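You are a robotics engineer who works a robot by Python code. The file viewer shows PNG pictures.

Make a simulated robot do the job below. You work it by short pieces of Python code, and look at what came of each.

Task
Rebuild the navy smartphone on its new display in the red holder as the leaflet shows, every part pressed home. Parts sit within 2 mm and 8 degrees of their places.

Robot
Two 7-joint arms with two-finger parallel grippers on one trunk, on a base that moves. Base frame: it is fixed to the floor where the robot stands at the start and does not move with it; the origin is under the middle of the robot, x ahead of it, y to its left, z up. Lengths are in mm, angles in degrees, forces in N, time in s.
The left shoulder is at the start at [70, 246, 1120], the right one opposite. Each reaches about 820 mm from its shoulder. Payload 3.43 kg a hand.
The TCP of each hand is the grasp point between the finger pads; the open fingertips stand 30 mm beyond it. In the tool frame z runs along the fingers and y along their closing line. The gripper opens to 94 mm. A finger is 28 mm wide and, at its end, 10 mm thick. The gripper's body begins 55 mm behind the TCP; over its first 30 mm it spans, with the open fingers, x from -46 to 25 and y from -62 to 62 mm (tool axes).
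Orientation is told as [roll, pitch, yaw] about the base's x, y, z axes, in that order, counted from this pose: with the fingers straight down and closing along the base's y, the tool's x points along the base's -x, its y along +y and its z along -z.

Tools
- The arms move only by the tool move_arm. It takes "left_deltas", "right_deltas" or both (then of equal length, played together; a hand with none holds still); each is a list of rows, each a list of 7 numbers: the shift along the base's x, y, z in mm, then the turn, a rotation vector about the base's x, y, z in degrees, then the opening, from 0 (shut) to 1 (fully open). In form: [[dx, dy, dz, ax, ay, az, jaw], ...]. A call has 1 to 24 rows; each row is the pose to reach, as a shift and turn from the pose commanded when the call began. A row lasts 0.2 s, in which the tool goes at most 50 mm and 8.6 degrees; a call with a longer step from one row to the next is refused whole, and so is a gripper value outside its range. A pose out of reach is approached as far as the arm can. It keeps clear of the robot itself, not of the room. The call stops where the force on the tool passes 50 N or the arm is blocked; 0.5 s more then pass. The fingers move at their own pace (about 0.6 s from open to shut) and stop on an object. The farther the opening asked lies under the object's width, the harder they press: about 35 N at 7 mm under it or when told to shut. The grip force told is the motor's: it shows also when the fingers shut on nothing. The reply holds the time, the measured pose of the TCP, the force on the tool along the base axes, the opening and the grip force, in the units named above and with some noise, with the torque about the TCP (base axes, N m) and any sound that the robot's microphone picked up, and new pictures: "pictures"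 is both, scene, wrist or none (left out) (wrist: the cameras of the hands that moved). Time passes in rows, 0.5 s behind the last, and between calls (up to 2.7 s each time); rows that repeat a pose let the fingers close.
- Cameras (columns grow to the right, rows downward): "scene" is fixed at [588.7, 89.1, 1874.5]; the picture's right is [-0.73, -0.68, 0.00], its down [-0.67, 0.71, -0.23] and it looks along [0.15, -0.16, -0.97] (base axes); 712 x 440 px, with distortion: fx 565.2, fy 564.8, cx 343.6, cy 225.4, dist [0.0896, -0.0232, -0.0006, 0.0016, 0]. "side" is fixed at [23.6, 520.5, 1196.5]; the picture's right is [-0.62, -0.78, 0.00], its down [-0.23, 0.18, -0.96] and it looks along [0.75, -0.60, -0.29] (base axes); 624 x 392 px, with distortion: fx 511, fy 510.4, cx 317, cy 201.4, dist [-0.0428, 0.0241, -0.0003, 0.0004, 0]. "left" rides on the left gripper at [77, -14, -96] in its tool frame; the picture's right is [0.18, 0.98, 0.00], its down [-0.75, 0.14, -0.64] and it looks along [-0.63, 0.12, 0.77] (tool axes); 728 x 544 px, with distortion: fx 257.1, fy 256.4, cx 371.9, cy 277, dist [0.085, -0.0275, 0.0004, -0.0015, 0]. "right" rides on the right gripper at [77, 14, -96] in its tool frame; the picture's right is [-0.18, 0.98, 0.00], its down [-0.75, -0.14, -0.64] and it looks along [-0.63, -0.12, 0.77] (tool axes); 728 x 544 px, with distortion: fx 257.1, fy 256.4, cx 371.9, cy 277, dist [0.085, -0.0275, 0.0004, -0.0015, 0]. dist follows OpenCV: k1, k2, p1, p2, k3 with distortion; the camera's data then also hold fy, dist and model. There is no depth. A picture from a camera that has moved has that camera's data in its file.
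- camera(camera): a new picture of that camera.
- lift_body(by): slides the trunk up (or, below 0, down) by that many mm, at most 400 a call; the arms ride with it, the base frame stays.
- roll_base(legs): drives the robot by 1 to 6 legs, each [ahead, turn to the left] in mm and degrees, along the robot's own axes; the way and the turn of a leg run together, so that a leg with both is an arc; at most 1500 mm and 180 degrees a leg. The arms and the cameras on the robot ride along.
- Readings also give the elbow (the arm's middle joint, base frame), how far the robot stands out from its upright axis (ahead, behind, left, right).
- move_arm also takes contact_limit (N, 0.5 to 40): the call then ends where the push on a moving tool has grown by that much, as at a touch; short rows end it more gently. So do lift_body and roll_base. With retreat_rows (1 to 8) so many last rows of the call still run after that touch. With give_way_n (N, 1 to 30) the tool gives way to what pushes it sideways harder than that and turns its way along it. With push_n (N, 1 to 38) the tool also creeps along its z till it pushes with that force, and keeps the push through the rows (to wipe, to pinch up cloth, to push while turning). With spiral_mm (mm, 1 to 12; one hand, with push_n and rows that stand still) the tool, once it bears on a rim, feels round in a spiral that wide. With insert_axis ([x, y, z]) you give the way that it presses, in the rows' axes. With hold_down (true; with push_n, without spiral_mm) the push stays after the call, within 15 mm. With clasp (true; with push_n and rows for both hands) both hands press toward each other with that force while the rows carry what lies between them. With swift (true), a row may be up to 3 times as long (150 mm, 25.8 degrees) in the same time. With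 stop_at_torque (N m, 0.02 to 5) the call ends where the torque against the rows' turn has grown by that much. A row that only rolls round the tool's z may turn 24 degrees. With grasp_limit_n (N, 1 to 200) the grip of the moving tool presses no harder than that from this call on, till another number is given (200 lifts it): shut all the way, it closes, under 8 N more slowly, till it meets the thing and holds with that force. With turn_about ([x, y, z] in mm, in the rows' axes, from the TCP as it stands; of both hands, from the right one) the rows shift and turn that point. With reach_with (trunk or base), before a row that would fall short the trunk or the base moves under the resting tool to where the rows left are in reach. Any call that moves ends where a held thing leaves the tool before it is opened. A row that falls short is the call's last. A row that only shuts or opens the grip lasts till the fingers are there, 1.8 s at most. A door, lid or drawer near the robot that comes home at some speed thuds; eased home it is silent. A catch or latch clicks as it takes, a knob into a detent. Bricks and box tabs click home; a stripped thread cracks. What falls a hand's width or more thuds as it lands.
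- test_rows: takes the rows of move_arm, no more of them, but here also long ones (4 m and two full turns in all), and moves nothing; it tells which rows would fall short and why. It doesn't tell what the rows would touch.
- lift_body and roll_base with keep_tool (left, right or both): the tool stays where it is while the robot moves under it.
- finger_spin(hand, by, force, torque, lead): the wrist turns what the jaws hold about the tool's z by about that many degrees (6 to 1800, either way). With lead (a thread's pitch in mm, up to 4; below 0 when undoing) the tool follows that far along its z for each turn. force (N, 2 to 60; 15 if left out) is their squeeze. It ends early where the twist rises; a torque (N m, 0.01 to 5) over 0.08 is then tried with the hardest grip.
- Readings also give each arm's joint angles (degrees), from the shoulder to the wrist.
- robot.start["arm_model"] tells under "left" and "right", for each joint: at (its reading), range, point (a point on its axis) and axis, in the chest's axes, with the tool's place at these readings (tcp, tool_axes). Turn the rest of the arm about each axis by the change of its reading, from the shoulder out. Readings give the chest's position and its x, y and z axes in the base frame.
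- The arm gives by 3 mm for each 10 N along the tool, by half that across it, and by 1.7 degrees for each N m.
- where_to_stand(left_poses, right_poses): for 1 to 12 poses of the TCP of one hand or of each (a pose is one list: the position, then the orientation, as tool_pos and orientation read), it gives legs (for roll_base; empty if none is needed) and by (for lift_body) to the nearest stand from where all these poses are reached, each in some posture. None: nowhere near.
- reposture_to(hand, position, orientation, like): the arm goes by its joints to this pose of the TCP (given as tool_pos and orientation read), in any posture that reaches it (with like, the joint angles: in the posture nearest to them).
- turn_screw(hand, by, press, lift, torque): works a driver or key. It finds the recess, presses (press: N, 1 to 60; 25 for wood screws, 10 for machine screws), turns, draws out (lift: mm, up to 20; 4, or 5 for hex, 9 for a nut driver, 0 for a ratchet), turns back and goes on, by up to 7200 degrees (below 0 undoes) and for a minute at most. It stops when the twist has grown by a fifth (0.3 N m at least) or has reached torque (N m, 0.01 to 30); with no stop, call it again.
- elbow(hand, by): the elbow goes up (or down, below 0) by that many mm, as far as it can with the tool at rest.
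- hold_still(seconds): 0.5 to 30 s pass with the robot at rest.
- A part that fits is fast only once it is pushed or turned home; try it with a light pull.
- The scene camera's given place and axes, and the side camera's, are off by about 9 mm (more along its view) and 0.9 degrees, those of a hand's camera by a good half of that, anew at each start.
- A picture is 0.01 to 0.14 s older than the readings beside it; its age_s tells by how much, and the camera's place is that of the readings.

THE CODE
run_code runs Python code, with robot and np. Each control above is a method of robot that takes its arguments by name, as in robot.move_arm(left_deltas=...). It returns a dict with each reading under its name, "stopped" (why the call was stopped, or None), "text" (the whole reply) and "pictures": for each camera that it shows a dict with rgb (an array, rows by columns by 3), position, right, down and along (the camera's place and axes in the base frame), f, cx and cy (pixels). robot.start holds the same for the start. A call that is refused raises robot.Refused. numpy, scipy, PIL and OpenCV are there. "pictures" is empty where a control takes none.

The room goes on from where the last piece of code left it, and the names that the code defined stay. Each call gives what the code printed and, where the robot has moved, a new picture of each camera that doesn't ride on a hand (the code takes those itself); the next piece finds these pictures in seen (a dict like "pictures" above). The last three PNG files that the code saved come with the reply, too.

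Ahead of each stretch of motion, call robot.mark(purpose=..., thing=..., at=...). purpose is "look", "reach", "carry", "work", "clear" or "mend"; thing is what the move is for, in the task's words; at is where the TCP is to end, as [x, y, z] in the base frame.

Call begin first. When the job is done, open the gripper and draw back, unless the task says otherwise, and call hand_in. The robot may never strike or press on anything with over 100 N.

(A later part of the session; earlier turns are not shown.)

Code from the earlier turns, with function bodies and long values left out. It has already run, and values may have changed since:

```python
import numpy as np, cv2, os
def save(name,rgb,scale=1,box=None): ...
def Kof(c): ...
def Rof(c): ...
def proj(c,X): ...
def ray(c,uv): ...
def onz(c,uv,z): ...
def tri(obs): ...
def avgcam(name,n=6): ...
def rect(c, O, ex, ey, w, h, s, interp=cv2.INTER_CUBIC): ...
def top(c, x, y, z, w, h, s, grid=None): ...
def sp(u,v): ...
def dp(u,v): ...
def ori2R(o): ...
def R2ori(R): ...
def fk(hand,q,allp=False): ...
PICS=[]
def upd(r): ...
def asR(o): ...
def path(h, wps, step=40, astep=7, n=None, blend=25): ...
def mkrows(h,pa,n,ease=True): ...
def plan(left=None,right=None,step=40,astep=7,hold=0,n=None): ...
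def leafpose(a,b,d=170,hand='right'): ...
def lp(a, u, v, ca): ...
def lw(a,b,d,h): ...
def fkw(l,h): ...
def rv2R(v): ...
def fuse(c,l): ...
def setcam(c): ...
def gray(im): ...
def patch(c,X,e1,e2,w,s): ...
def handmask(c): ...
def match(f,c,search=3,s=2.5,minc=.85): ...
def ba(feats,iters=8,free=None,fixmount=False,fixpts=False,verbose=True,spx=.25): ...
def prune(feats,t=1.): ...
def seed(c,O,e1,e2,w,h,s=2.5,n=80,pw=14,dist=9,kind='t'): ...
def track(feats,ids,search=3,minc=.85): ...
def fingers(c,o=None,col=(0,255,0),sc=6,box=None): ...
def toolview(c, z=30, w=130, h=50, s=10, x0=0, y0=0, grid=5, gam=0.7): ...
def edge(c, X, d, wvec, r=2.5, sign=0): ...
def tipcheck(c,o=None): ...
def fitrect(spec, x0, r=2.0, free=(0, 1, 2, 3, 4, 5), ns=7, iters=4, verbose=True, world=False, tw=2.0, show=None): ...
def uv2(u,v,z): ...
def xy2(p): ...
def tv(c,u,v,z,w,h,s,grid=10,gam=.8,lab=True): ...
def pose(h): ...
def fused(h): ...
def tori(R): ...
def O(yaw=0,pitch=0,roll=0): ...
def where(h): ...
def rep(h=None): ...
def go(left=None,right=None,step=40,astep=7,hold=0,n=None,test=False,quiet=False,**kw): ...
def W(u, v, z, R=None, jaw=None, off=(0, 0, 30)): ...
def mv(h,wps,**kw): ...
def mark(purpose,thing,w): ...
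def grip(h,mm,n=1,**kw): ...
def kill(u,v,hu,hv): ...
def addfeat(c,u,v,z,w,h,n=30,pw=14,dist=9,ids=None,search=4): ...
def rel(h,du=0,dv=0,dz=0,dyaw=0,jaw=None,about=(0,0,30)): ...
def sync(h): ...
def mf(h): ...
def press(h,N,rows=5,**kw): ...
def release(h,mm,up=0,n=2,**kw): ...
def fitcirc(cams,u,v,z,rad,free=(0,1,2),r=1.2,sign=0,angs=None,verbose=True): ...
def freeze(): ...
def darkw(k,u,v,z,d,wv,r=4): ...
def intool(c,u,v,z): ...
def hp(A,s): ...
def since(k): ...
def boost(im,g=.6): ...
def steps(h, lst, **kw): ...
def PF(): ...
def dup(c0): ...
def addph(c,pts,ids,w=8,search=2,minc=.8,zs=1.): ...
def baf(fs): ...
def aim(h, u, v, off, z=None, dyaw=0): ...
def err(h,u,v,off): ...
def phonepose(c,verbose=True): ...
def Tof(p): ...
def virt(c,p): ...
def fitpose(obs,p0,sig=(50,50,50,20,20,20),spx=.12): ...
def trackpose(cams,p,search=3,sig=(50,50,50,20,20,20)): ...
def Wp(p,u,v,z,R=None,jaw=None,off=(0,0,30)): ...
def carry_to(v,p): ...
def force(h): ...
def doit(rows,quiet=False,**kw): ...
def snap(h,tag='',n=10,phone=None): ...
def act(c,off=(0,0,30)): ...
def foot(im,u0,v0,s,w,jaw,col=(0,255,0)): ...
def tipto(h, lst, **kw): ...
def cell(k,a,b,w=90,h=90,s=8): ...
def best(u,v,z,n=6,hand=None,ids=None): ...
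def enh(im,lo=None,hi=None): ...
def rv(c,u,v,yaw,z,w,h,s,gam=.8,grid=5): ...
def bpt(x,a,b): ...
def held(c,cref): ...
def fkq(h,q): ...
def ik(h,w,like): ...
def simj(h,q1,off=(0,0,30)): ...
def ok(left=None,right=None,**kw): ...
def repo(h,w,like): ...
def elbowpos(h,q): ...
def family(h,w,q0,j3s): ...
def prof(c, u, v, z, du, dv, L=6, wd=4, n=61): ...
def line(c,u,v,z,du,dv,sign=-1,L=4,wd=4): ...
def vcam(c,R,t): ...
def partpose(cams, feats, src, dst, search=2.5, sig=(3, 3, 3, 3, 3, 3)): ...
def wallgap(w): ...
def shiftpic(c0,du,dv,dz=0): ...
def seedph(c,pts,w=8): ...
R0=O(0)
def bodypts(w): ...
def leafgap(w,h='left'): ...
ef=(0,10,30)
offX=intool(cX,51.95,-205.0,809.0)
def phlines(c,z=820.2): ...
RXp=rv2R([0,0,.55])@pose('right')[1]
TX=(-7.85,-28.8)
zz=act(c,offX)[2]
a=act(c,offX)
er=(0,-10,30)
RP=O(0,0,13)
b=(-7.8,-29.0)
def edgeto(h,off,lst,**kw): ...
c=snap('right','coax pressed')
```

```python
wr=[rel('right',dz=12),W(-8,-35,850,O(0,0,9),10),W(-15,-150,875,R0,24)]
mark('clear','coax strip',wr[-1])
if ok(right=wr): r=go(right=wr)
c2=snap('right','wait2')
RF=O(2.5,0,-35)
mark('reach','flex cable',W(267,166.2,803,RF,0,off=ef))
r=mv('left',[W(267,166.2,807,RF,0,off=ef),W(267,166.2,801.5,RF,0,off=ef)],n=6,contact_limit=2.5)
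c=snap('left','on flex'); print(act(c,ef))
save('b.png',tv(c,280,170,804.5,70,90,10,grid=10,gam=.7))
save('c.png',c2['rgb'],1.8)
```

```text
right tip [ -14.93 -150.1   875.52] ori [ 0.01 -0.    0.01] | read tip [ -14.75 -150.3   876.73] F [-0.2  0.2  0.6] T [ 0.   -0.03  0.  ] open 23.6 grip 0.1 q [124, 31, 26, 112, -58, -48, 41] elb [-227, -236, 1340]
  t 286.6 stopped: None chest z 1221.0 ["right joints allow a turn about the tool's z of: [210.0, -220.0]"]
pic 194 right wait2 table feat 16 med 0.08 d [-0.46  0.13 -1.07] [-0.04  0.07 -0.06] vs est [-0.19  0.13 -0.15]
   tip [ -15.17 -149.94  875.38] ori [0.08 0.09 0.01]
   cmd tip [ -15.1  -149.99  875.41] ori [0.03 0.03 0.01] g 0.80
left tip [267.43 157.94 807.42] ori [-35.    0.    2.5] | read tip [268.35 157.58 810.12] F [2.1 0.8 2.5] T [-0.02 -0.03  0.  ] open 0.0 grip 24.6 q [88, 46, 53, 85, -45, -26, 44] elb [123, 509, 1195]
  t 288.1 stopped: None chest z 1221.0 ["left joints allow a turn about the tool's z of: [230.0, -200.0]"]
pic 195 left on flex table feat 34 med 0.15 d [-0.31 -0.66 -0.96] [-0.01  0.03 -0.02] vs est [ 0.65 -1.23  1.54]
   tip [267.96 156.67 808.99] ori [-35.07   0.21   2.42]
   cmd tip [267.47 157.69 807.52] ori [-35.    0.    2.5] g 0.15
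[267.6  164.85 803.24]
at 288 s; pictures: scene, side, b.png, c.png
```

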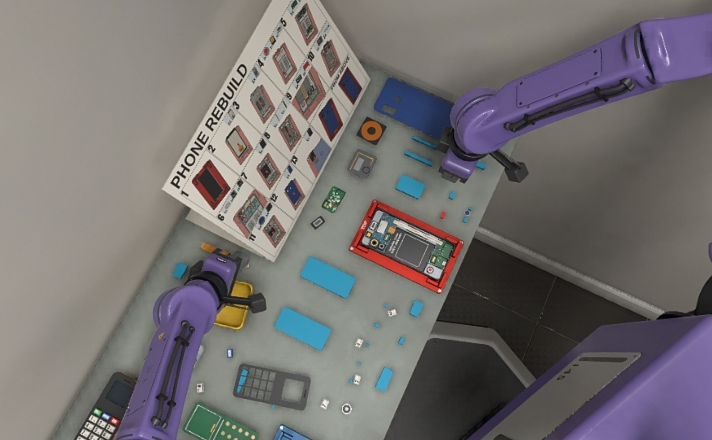

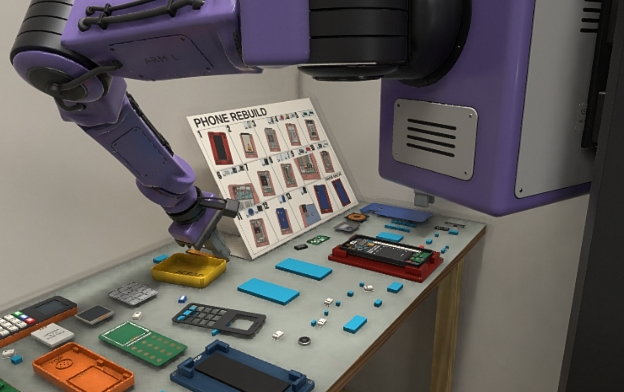

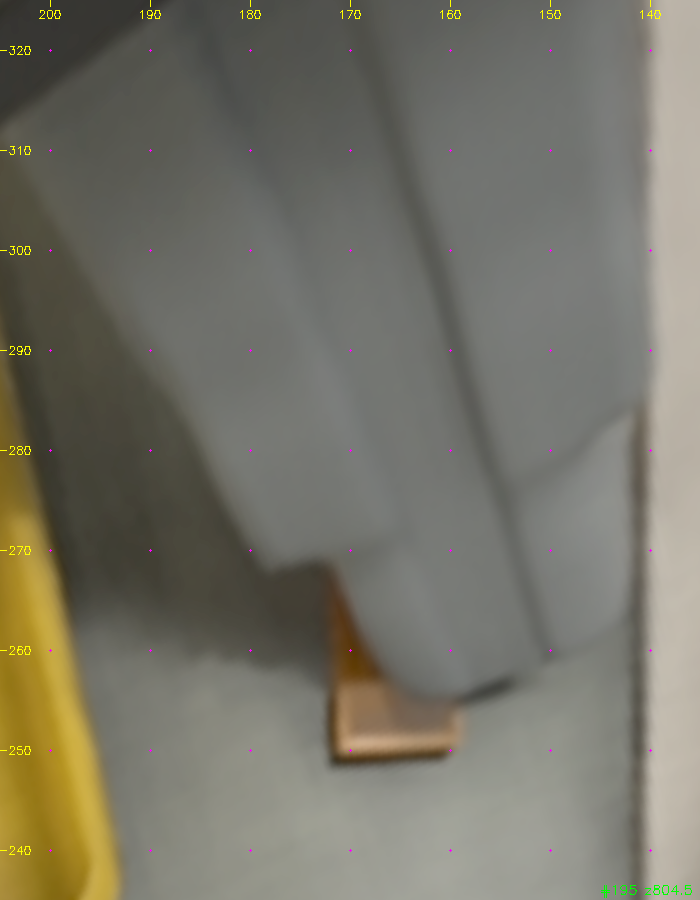

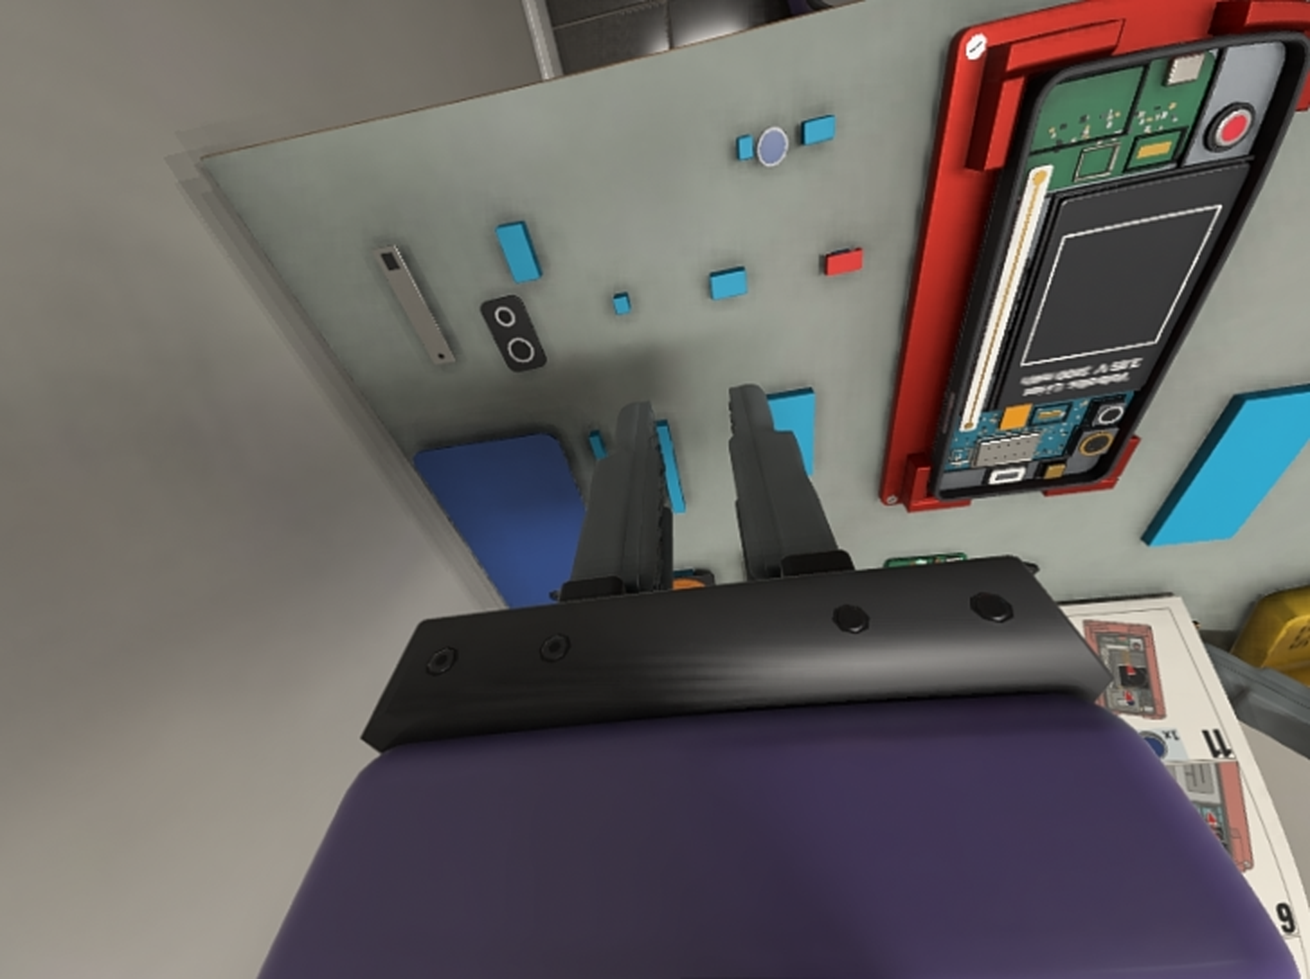

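```python
mark('work','flex cable',rel('left',du=-110))
ds=[2,7,16,28,42,56,70,84,96,104,108,110]
r=steps('left',[(-d,.3,0,0) for d in ds])
c=snap('left','flex drawn'); print(act(c,ef))
save('b.png',tv(c,190,170,804.3,70,150,7,grid=10,gam=.7))
```

```text
left tip [157.7  158.01 807.57] ori [-35.    0.    2.5] | read tip [159.03 158.37 809.03] F [ 1.1 -0.4  3.9] T [-0.03 -0.05  0.  ] open 0.0 grip 23.9 q [109, 32, 22, 109, -62, 6, 62] elb [128, 458, 1277]
  t 291.0 stopped: None chest z 1222.7 ["left joints allow a turn about the tool's z of: [260.0, -280.0]"]
pic 196 left flex drawn table feat 58 med 0.12 d [-0.35 -0.42 -0.33] [-0.03 -0.07  0.02] vs est [ 0.85 -0.06  0.93]
   tip [158.58 157.87 808.56] ori [-35.22  -0.09   2.49]
   cmd tip [157.86 157.92 807.5 ] ori [-35.    0.    2.5] g 0.25
[158.24 166.03 802.8 ]
at 291 s; pictures: scene, side, b.png
```

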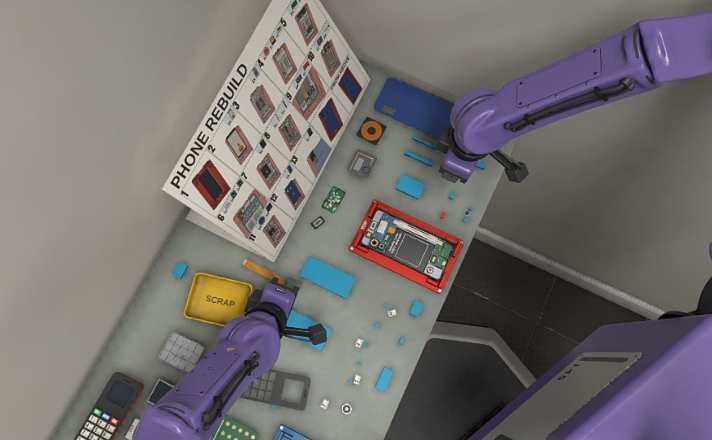

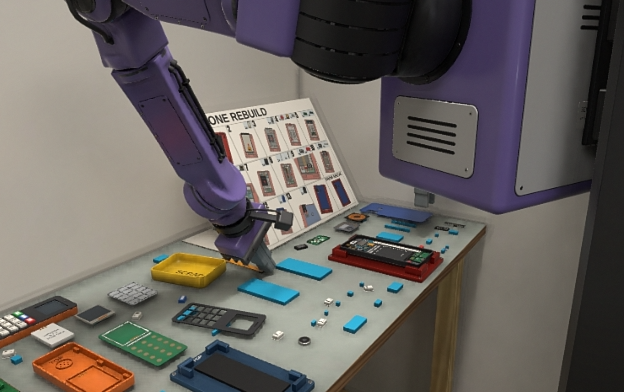

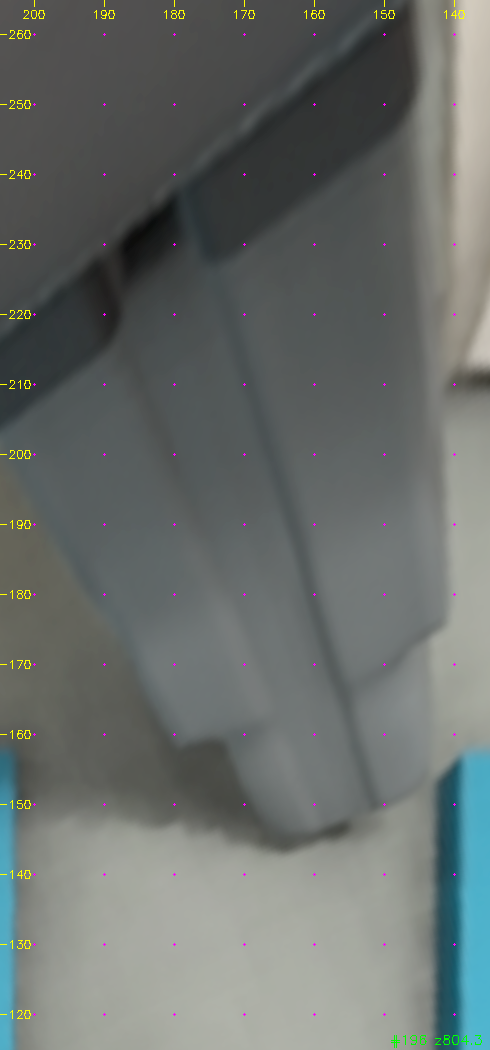

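```python
sc=dict(PICS[14]); sc['rgb']=avgcam('scene',8)['rgb']
save('a.png',tv(sc,200,168,804.3,70,150,6,grid=10,gam=.8))
wl=[rel('left',dz=8),W(175,168,828,O(2,0,-18),14),W(193,168,826,O(2),22)]
print([leafgap(w) for w in wl+[W(200,168,802,O(2))]])
if ok(left=wl):
    mark('reach','flex cable',W(198,168,802,O(2)))
    r=go(left=wl)
    c=snap('left','over flex 2'); print(act(c))
    save('b.png',tv(c,200,168,804.3,70,150,7,grid=10,gam=.7))
```

```text
[(61.5, 849.6), (49.4, 889.7), (24.4, 911.0), (6.4, 887.0)]
left tip [192.84 167.81 825.95] ori [-0.02  0.04  2.02] | read tip [192.3  167.23 825.81] F [-0.8  0.9  0.9] T [-0.02  0.02 -0.02] open 22.0 grip 0.1 q [115, 10, 23, 94, -39, -39, 82] elb [106, 348, 1312]
  t 293.2 stopped: None chest z 1218.3 ["left joints allow a turn about the tool's z of: [280.0, -140.0]"]
pic 197 left over flex 2 table feat 13 med 0.09 d [ 0.18 -0.3  -0.16] [ 0.05 -0.    0.01] vs est [-0.07 -0.62 -0.3 ]
   tip [192.63 167.17 825.66] ori [-0.06  0.32  2.18]
   cmd tip [192.75 167.34 825.73] ori [-0.03  0.13  2.07] g 0.76
[192.63 167.17 825.66]
at 293 s; pictures: scene, side, a.png, b.png
```

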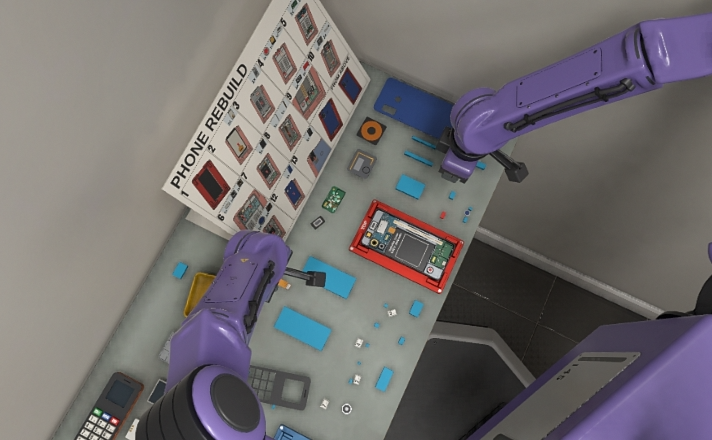

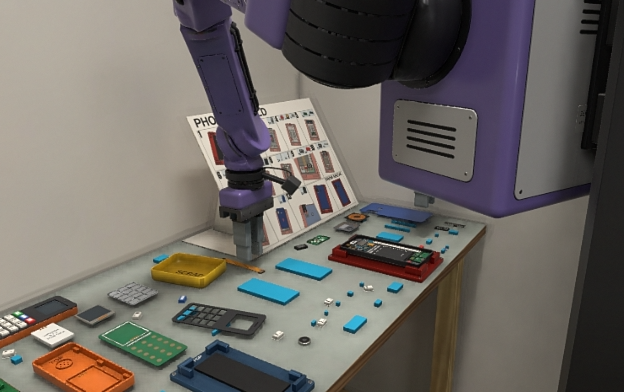

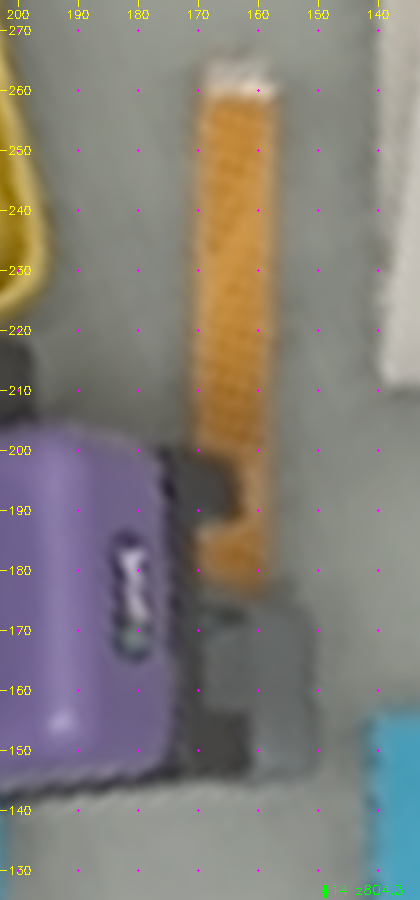

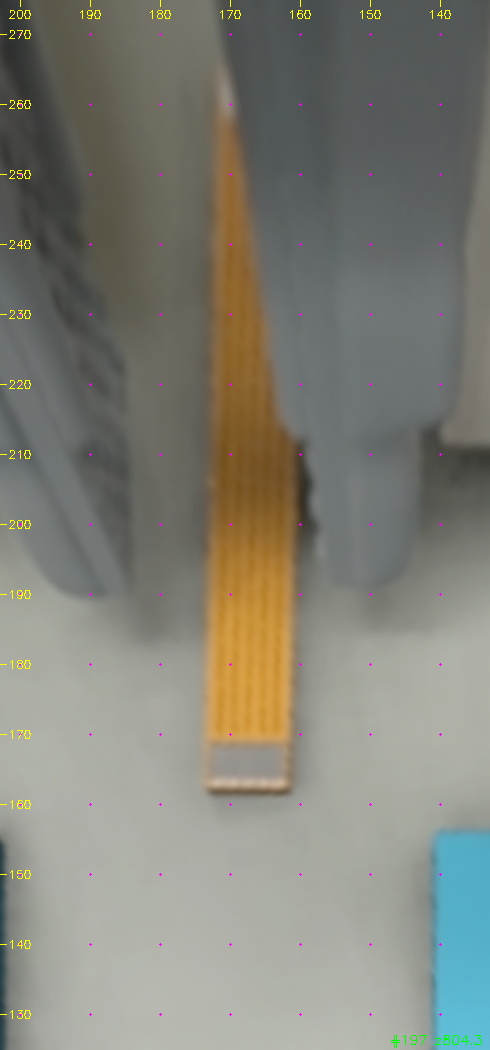

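```python
FX=fitrect([(c,'L',-46,35,0),(c,'R',-46,-12,0),(c,'B',-4,4,0)],[213.9,166.6,-.9,51.6,6.1,804.1],r=1.2,free=(0,1,2,4))
g=bpt(FX,-14,0); RFx=O(FX[2]); print(g,leafgap(W(*g,801.6,RFx)))
r=mv('left',[W(*g,810,RFx,18),W(*g,801.6,RFx,17)],n=6,contact_limit=3)
c=snap('left','around flex'); print(act(c))
if not r['stopped']:
    e=act(c)[2]-801.6
    r=steps('left',[(0,0,-e*.4,0)]*4,grasp_limit_n=6)
    c=snap('left','flex gripped'); print(act(c)); cFX=c
    FXg=fitrect([(c,'L',-48,-30,0),(c,'R',-48,-30,0),(c,'B',-4,4,0)],FX,r=1.2,free=(0,1,2,4))
save('b.png',tv(c,195,167,804.1,50,90,12,grid=5,gam=.7))
```

```text
u 214.13 v 166.76 yaw -1.15 L 103.20 W 12.05 z 804.10 | 197L 0.01~0.08 197R -0.00~0.14 197B -0.00~0.02
(np.float64(200.1295513841703), np.float64(167.03904426943953)) (9.0, 886.6)
left tip [200.11 167.13 801.57] ori [ 0.02  0.01 -1.16] | read tip [199.91 168.1  801.2 ] F [ 1.3  0.1 -0.5] T [-0.01 -0.03 -0.04] open 17.3 grip 0.1 q [110, 10, 22, 90, -40, -38, 79] elb [113, 345, 1293]
  t 295.1 stopped: None chest z 1218.3 ["left joints allow a turn about the tool's z of: [270.0, -150.0]"]
pic 198 left around flex table feat 7 med 0.07 d [ 0.23 -0.59  0.13] [-0.02  0.01  0.01] vs est [ 0.08  0.4  -0.  ]
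   tip [200.14 167.61 801.56] ori [ 0.16  0.09 -1.19]
   cmd tip [200.13 167.34 801.57] ori [ 0.06  0.03 -1.17] g 0.46
[200.14 167.61 801.56]
left tip [200.14 167.33 801.58] ori [ 0.06  0.04 -1.17] | read tip [200.25 167.21 801.51] F [ 0.4 -0.  -0.3] T [0.04 0.05 0.  ] open 11.7 grip 4.3 q [110, 10, 23, 90, -40, -38, 79] elb [113, 345, 1293]
  t 296.5 stopped: None chest z 1218.3 ["left joints allow a turn about the tool's z of: [270.0, -150.0]"]
pic 199 left flex gripped table feat 7 med 0.09 d [ 0.07 -0.07 -0.38] [ 0.01  0.01 -0.  ] vs est [ 0.17  0.04 -0.32]
   tip [200.28 167.41 801.26] ori [ 0.13  0.09 -1.17]
   cmd tip [200.18 167.36 801.47] ori [ 0.08  0.06 -1.17] g 0.32
[200.28 167.41 801.26]
u 214.44 v 167.30 yaw -0.89 L 103.20 W 11.97 z 804.10 | 199L 0.00~0.24 199R 0.01~0.07 199B -0.01~0.01
at 297 s; pictures: scene, side, b.png
```

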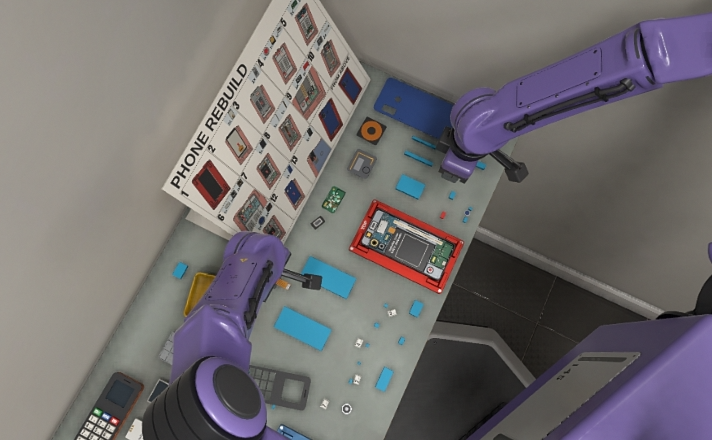

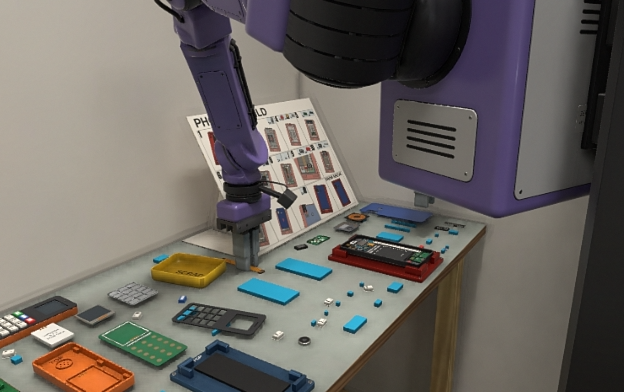

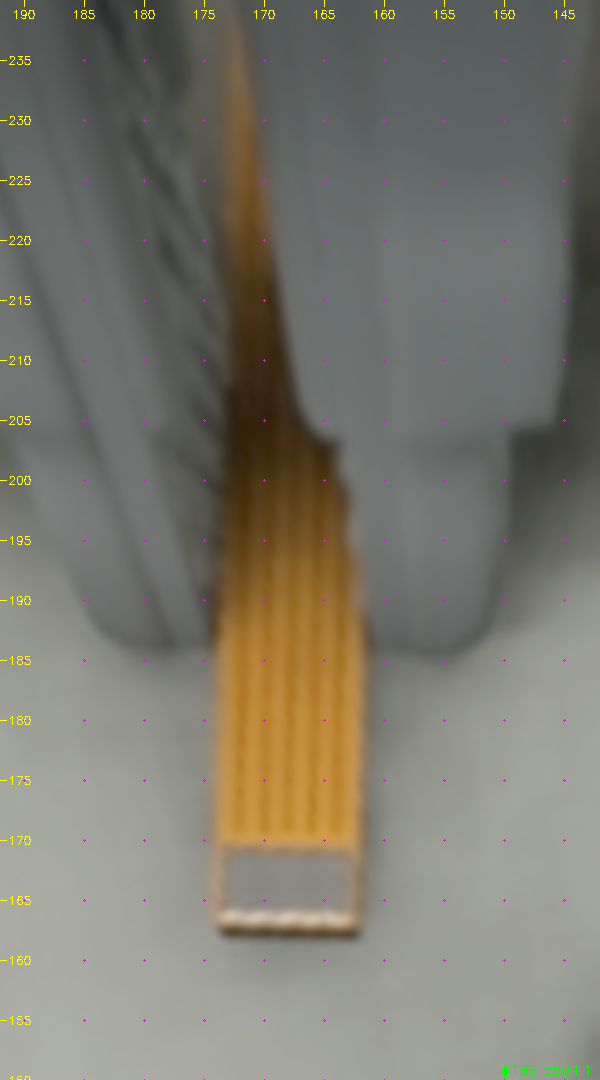

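```python
offF=intool(cFX,214.4,167.25,804.1); print(offF)
RFp=O(-.15,.09,.13); TF=(-7.3,4.9)
wl=[rel('left',du=-1,dz=10),W(190,160,845,O(-1),off=offF),W(10,25,852,RFp,off=offF),W(*TF,834,RFp,off=offF)]
if ok(left=wl,step=34) and ok(left=wl+[W(*TF,820,RFp,off=offF)],step=34):
    mark('carry','flex cable',W(*TF,825,RFp,off=offF))
    r=go(left=wl,step=34)
    c=snap('left','flex over phone'); print(act(c,offF),tori(c['R'])); phlines(c)
    c2=snap('right','side look',phone=True); phlines(c2)
    h=held(c,cFX)
    save('a.png',np.hstack([tv(k,180,167.5,804.1,30,50,14,grid=5,gam=.7) for k in (cFX,h)]))
    save('b.png',np.hstack([tv(k,-5,5,821,60,150,7,grid=10,gam=.7) for k in (c,c2)]+[tv(c2,-5,5,act(c,offF)[2],60,150,7,grid=10,gam=.7)]))
```

```text
[-14.11   0.13  27.13]
left tip [-21.22   4.89 831.36] ori [ 0.12  0.11 -0.14] | read tip [-21.01   4.97 831.65] F [0.7 0.4 0. ] T [ 0.04  0.02 -0.03] open 11.7 grip 4.3 q [113, -18, 42, 92, -44, -45, 120] elb [30, 226, 1303]
  t 299.2 stopped: None chest z 1217.8 ["left joints allow a turn about the tool's z of: [310.0, -20.0]"]
pic 200 left flex over phone PHONE feat 6 med 0.16 d [ 1.57  1.09 -0.31] [-0.   -0.   -0.06] vs est [1.93 1.2  0.03]
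   tip [-19.36   6.05 831.39] ori [ 0.03  0.24 -0.11]
   cmd tip [-19.5    5.97 831.39] ori [ 0.09  0.15 -0.13] g 0.90
[ -5.23   6.15 834.2 ] [ 0.03  0.24 -0.11]
# 200 crossrib [-48.48, -48.49, -47.67, -48.51, -48.35] vrib [15.13, 15.08, 15.19] rail -24.41 -33.17
pic 201 right side look table feat 16 med 0.08 d [ 0.09 -0.34 -0.02] [ 0.    0.02 -0.05] vs est [-0.33 -0.25 -0.51]
   tip [ -15.46 -150.18  874.9 ] ori [0.14 0.08 0.01]
   cmd tip [ -15.25 -150.08  875.18] ori [0.06 0.04 0.01] g 0.44
# 201 crossrib [-47.67, -47.35, -47.61, -49.1, -48.98] vrib [14.45, 14.71, 14.65] rail -24.32 -33.05
at 299 s; pictures: scene, side, a.png, b.png
```

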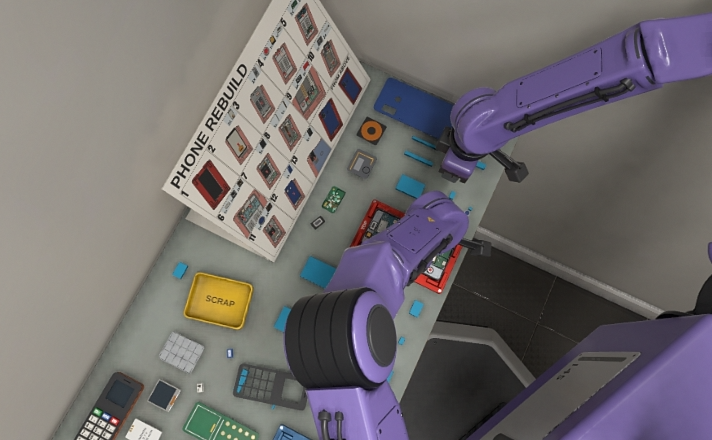

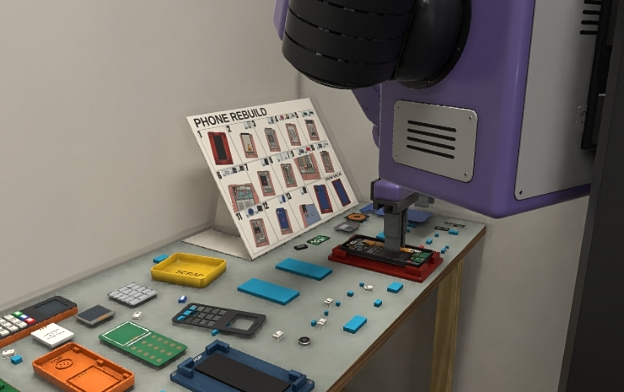

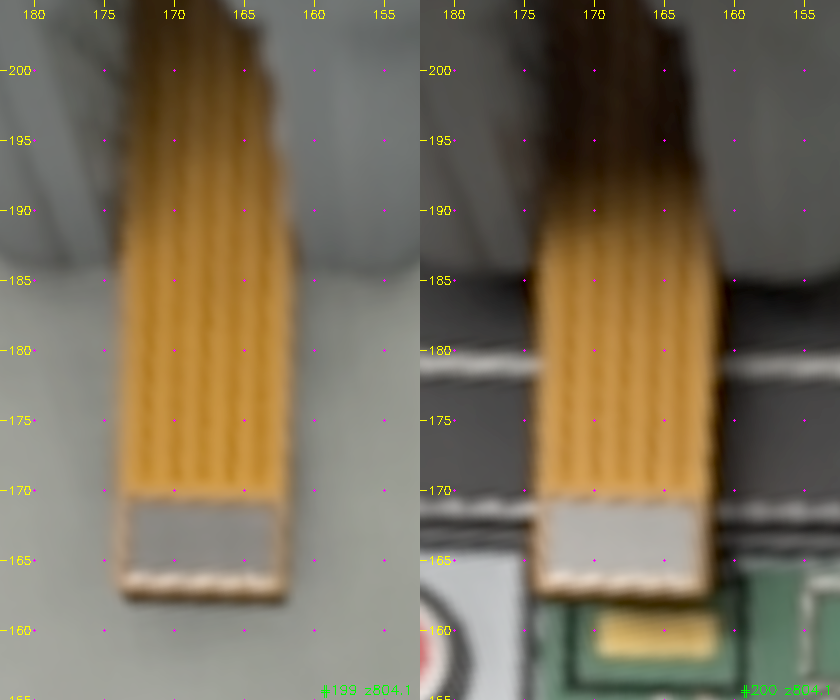

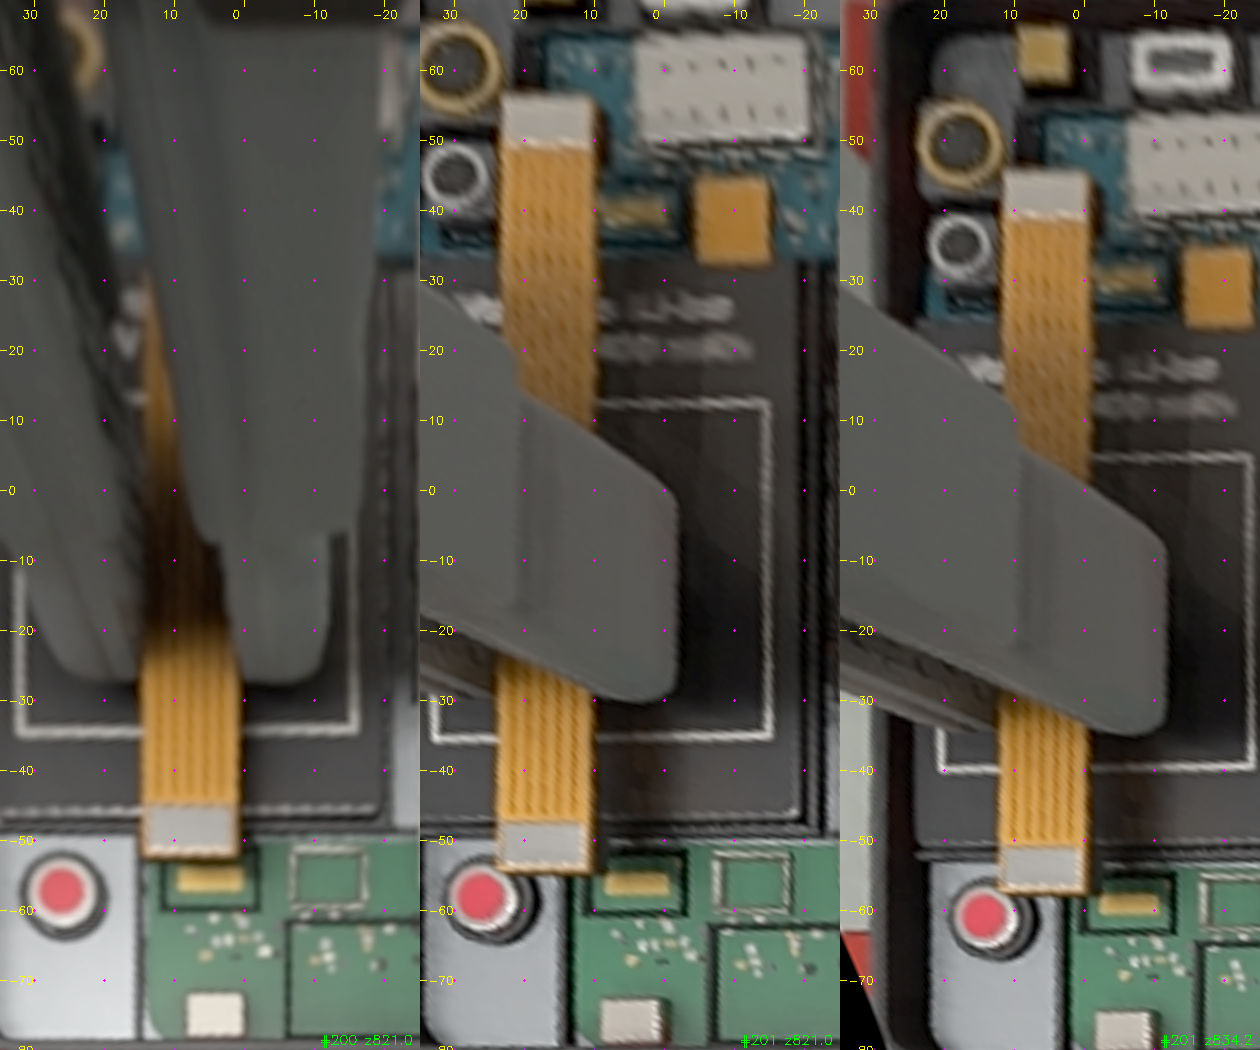

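```python
RFp=pose('left')[1]
r=mv('left',[W(*TF,828.5,RFp,off=offF),W(*TF,824.6,RFp,off=offF)],n=6,contact_limit=2)
c=snap('left','flex low'); print(act(c,offF),act(c),tori(c['R'])); phlines(c)
c2=snap('right','side look',phone=False)
zz=act(c,offF)[2]
save('b.png',np.vstack([np.hstack([tv(c2,41,5,z_,30,24,16,grid=5,gam=.7) for z_ in (zz,821.3)]+[tv(c,41,5,zz,30,24,16,grid=5,gam=.7)]),np.hstack([tv(c2,-55,5,z_,30,24,16,grid=5,gam=.7) for z_ in (zz,821.3)]+[tv(c,-55,5,zz,30,24,16,grid=5,gam=.7)])]))
```

```text
left tip [-23.38   4.25 822.8 ] ori [-0.05  0.3  -0.06] | read tip [-23.11   4.41 823.31] F [1.7 1.  1.3] T [-0.   -0.01 -0.02] open 11.7 grip 5.3 q [107, -14, 45, 91, -53, -50, 126] elb [48, 234, 1278]
  t 301.2 stopped: stopped in row 6 (left hand): the force on the tool changed by as much as was asked; the commanded pose now lies on the row's line, as far along as the tool got chest z 1218.2 ["left joints allow a turn about the tool's z of: [310.0, -50.0]", "stopped in row 6 (left hand): the force on the tool changed by as much as was asked; the commanded pose now lies on the row's line, as far along as the tool got"]
pic 202 left flex low PHONE feat 4 med 0.28 d [ 1.4   0.29 -0.17] [-0.   -0.   -0.06] vs est [ 1.64  0.33 -0.16]
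   tip [-21.75   4.56 822.64] ori [-0.08  0.31 -0.12]
   cmd tip [-22.54   4.35 822.38] ori [-0.05  0.3  -0.06] g 0.62
[ -7.62   4.67 825.43] [-21.75   4.56 822.64] [-0.08  0.31 -0.12]
# 202 crossrib [-48.42, -48.46, -48.48, -48.46, -48.34] vrib [15.03, 14.98, 15.07] rail -24.71 -33.55
pic 203 right side look table feat 16 med 0.08 d [-0.04 -0.18 -0.64] [-0.03  0.04 -0.04] vs est [-0.28  0.19  0.09]
   tip [ -15.58 -149.86  875.28] ori [ 0.12  0.13 -0.  ]
   cmd tip [ -15.35 -150.01  875.21] ori [0.08 0.07 0.01] g 0.31
at 301 s; pictures: scene, side, b.png
```

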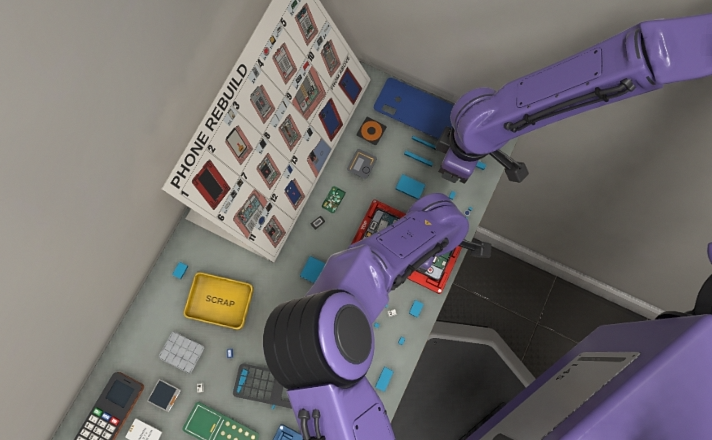

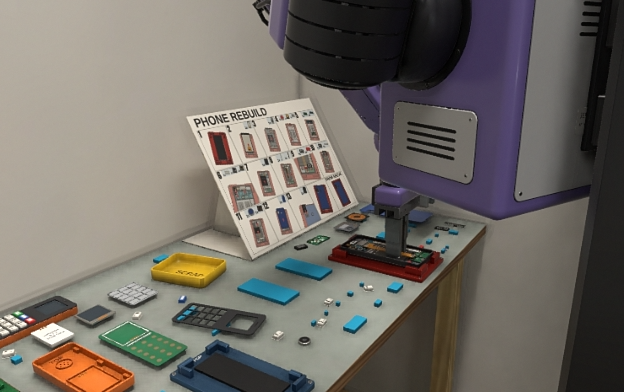

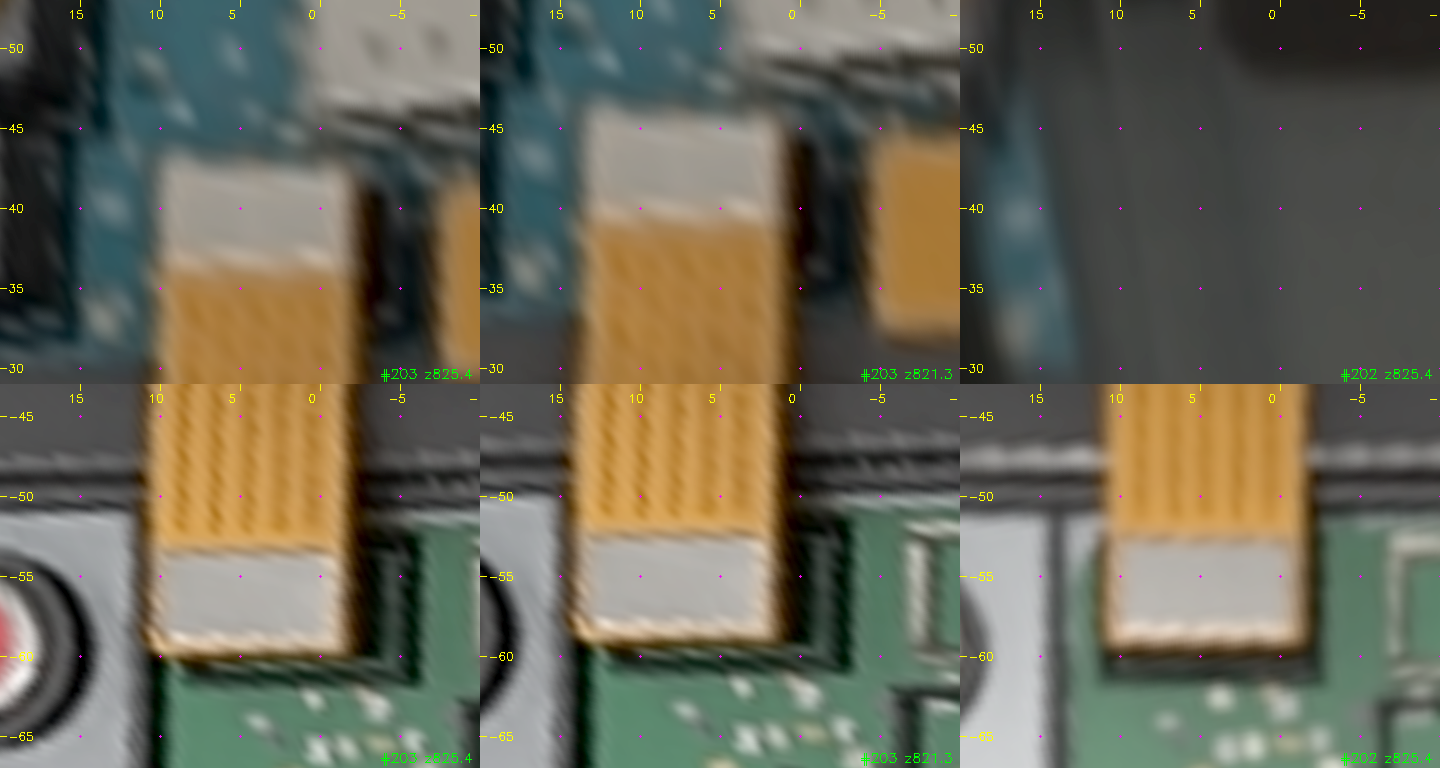

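```python
r=steps('left',[(.4,.2,.55,0),(.4,.2,.55,0)])
c=snap('left','flex centred'); a=act(c,offF); print(a,tori(c['R'])); phlines(c)
if abs(a[0]+7.25)<.5 and abs(a[1]-4.9)<.45:
    r=steps('left',[(0,0,0,15.5)]*3)
    c=snap('left','flex released'); print(act(c,offF)); phlines(c)
c2=snap('right','side look',phone=False)
zz=825
save('b.png',np.vstack([np.hstack([tv(c2,41,5,z_,30,24,16,grid=5,gam=.7) for z_ in (zz,821.3)]+[tv(c,41,5,zz,30,24,16,grid=5,gam=.7)]),np.hstack([tv(c2,-55,5,z_,30,24,16,grid=5,gam=.7) for z_ in (zz,821.3)]+[tv(c,-55,5,zz,30,24,16,grid=5,gam=.7)])]))
```

```text
left tip [-22.25   4.63 823.09] ori [-0.05  0.3  -0.06] | read tip [-22.55   4.83 823.49] F [1.  1.1 0.5] T [0.03 0.03 0.01] open 11.7 grip 4.6 q [107, -14, 45, 91, -53, -50, 126] elb [47, 235, 1278]
  t 301.8 stopped: None chest z 1218.2 ["left joints allow a turn about the tool's z of: [310.0, -50.0]"]
pic 204 left flex centred PHONE feat 4 med 0.25 d [ 1.02 -0.18 -0.27] [-0.   -0.   -0.05] vs est [ 0.58  0.07 -0.12]
   tip [-21.65   4.7  822.97] ori [-0.04  0.26 -0.12]
   cmd tip [-21.79   4.68 822.99] ori [-0.05  0.29 -0.08] g 0.77
[ -7.52   4.8  825.77] [-0.04  0.26 -0.12]
# 204 crossrib [-48.44, -48.49, -48.36, -48.51, -48.38] vrib [15.03, 15.05, 15.06] rail -24.61 -33.45
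left tip [-21.86   4.68 823.03] ori [-0.02  0.24 -0.07] | read tip [-22.68   4.59 823.49] F [-0.9 -0.4 -0.1] T [-0.03 -0.01  0.  ] open 15.7 grip 0.1 q [107, -14, 45, 91, -53, -51, 127] elb [47, 234, 1278]
  t 302.5 stopped: None chest z 1218.2 ["left joints allow a turn about the tool's z of: [310.0, -50.0]"]
pic 205 left flex released PHONE feat 4 med 0.26 d [ 1.1  -0.05 -0.21] [-0.   -0.   -0.06] vs est [ 0.07 -0.3   0.17]
   tip [-21.57   4.46 823.2 ] ori [ 0.14 -0.17 -0.14]
   cmd tip [-21.76   4.57 823.11] ori [ 0.03  0.11 -0.09] g 0.44
[ -7.46   4.55 826.11]
# 205 crossrib [-48.41, -48.45, -48.19, -48.47, -48.35] vrib [15.05, 14.98, 15.09] rail -24.65 -33.47
pic 206 right side look table feat 16 med 0.07 d [-0.28  0.37 -0.85] [-0.02  0.07 -0.03] vs est [-0.13 -0.01 -0.29]
   tip [ -15.49 -150.02  874.92] ori [ 0.1   0.07 -0.01]
   cmd tip [ -15.38 -150.01  875.14] ori [0.09 0.07 0.  ] g 0.24
at 303 s; pictures: scene, side, b.png
```

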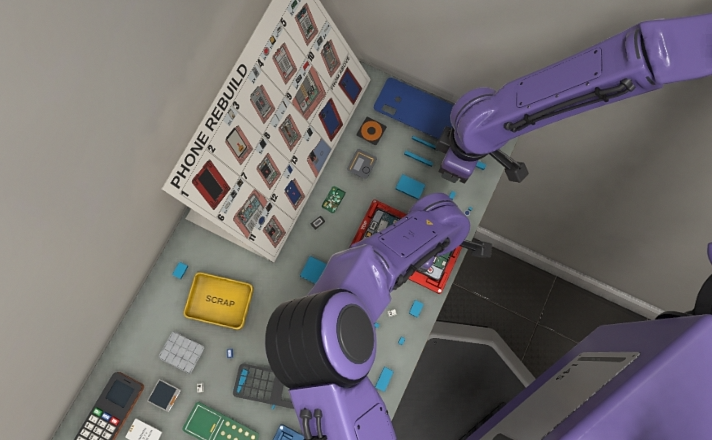

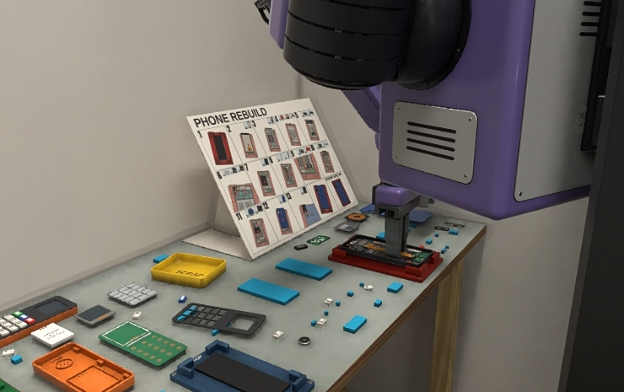

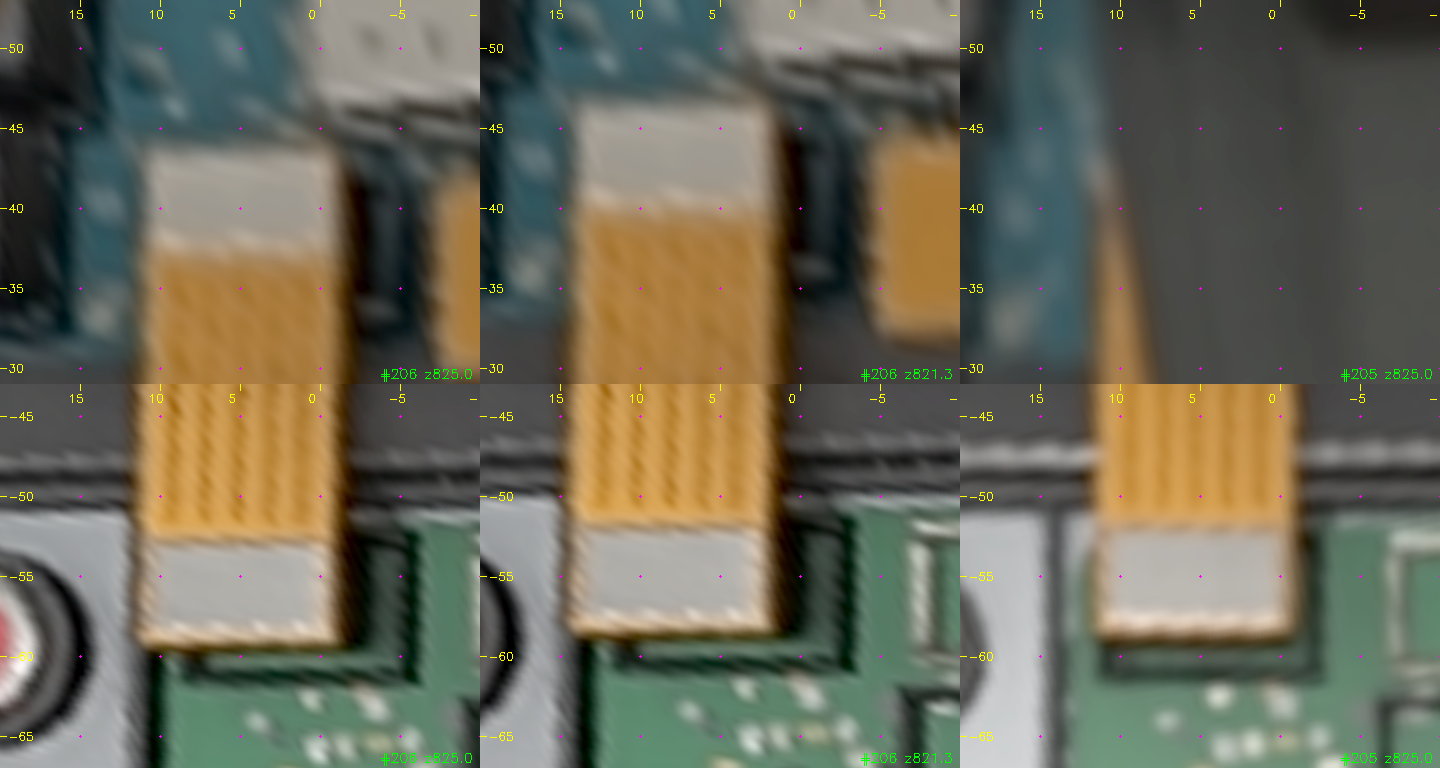

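```python
b=(-7.2,5)
mark('work','flex cable',W(*b,820,pose('left')[1]))
r=tipto('left',[(-21.7,4.7,827,15.5),(-17,4.8,829,6),(-9,5,828.5,0),(*b,827.5,0),(*b,826,0),(*b,824.2,0),(b[0]-.1,b[1]-.1,822.5,0),(b[0]-.2,b[1]-.1,820,0),(b[0]-.2,b[1]-.1,820,0),(b[0]-.2,b[1]-.1,820,0)]); print(mf('left'))
c=snap('left','flex pressed'); print(act(c)); phlines(c)
c2=snap('right','side look',phone=False)
zz=824
save('b.png',np.vstack([np.hstack([tv(c2,41,5,z_,30,24,16,grid=5,gam=.7) for z_ in (zz,821.3)]+[tv(c,41,5,zz,30,24,16,grid=5,gam=.7)]),np.hstack([tv(c2,-55,5,z_,30,24,16,grid=5,gam=.7) for z_ in (zz,821.3)]+[tv(c,-55,5,zz,30,24,16,grid=5,gam=.7)])]))
```

```text
left tip [ -7.48   4.84 819.98] ori [ 0.03  0.11 -0.09] | read tip [ -8.97   3.72 822.76] F [-1.  -0.3  8.1] T [0.03 0.05 0.01] open 0.1 grip 27.3 q [107, -13, 45, 90, -52, -51, 124] elb [51, 240, 1275]
  t 304.6 stopped: None chest z 1216.5 ["left joints allow a turn about the tool's z of: [310.0, -50.0]", 'heard: snap, pop']
[-0.13  0.59  7.84]
pic 207 left flex pressed PHONE feat 6 med 0.22 d [ 1.16  1.57 -0.19] [-0.02 -0.    0.08] vs est [-0.23  0.33  2.7 ]
   tip [ -7.53   5.15 822.68] ori [-0.01 -0.23 -0.11]
   cmd tip [ -7.48   4.87 819.94] ori [ 0.03  0.11 -0.09] g 0.08
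[ -7.53   5.15 822.68]
# 207 crossrib [-48.58, -48.5, -48.06, -48.4, -48.29] vrib [15.15, 15.06, 15.12] rail -24.4 -33.01
pic 208 right side look table feat 16 med 0.08 d [0.24 0.45 0.34] [0.03 0.01 0.02] vs est [-0.55  0.26 -0.14]
   tip [ -15.91 -149.74  875.  ] ori [0.12 0.01 0.02]
   cmd tip [ -15.48 -149.96  875.12] ori [0.1  0.05 0.01] g 0.19
at 305 s; pictures: scene, side, b.png
```

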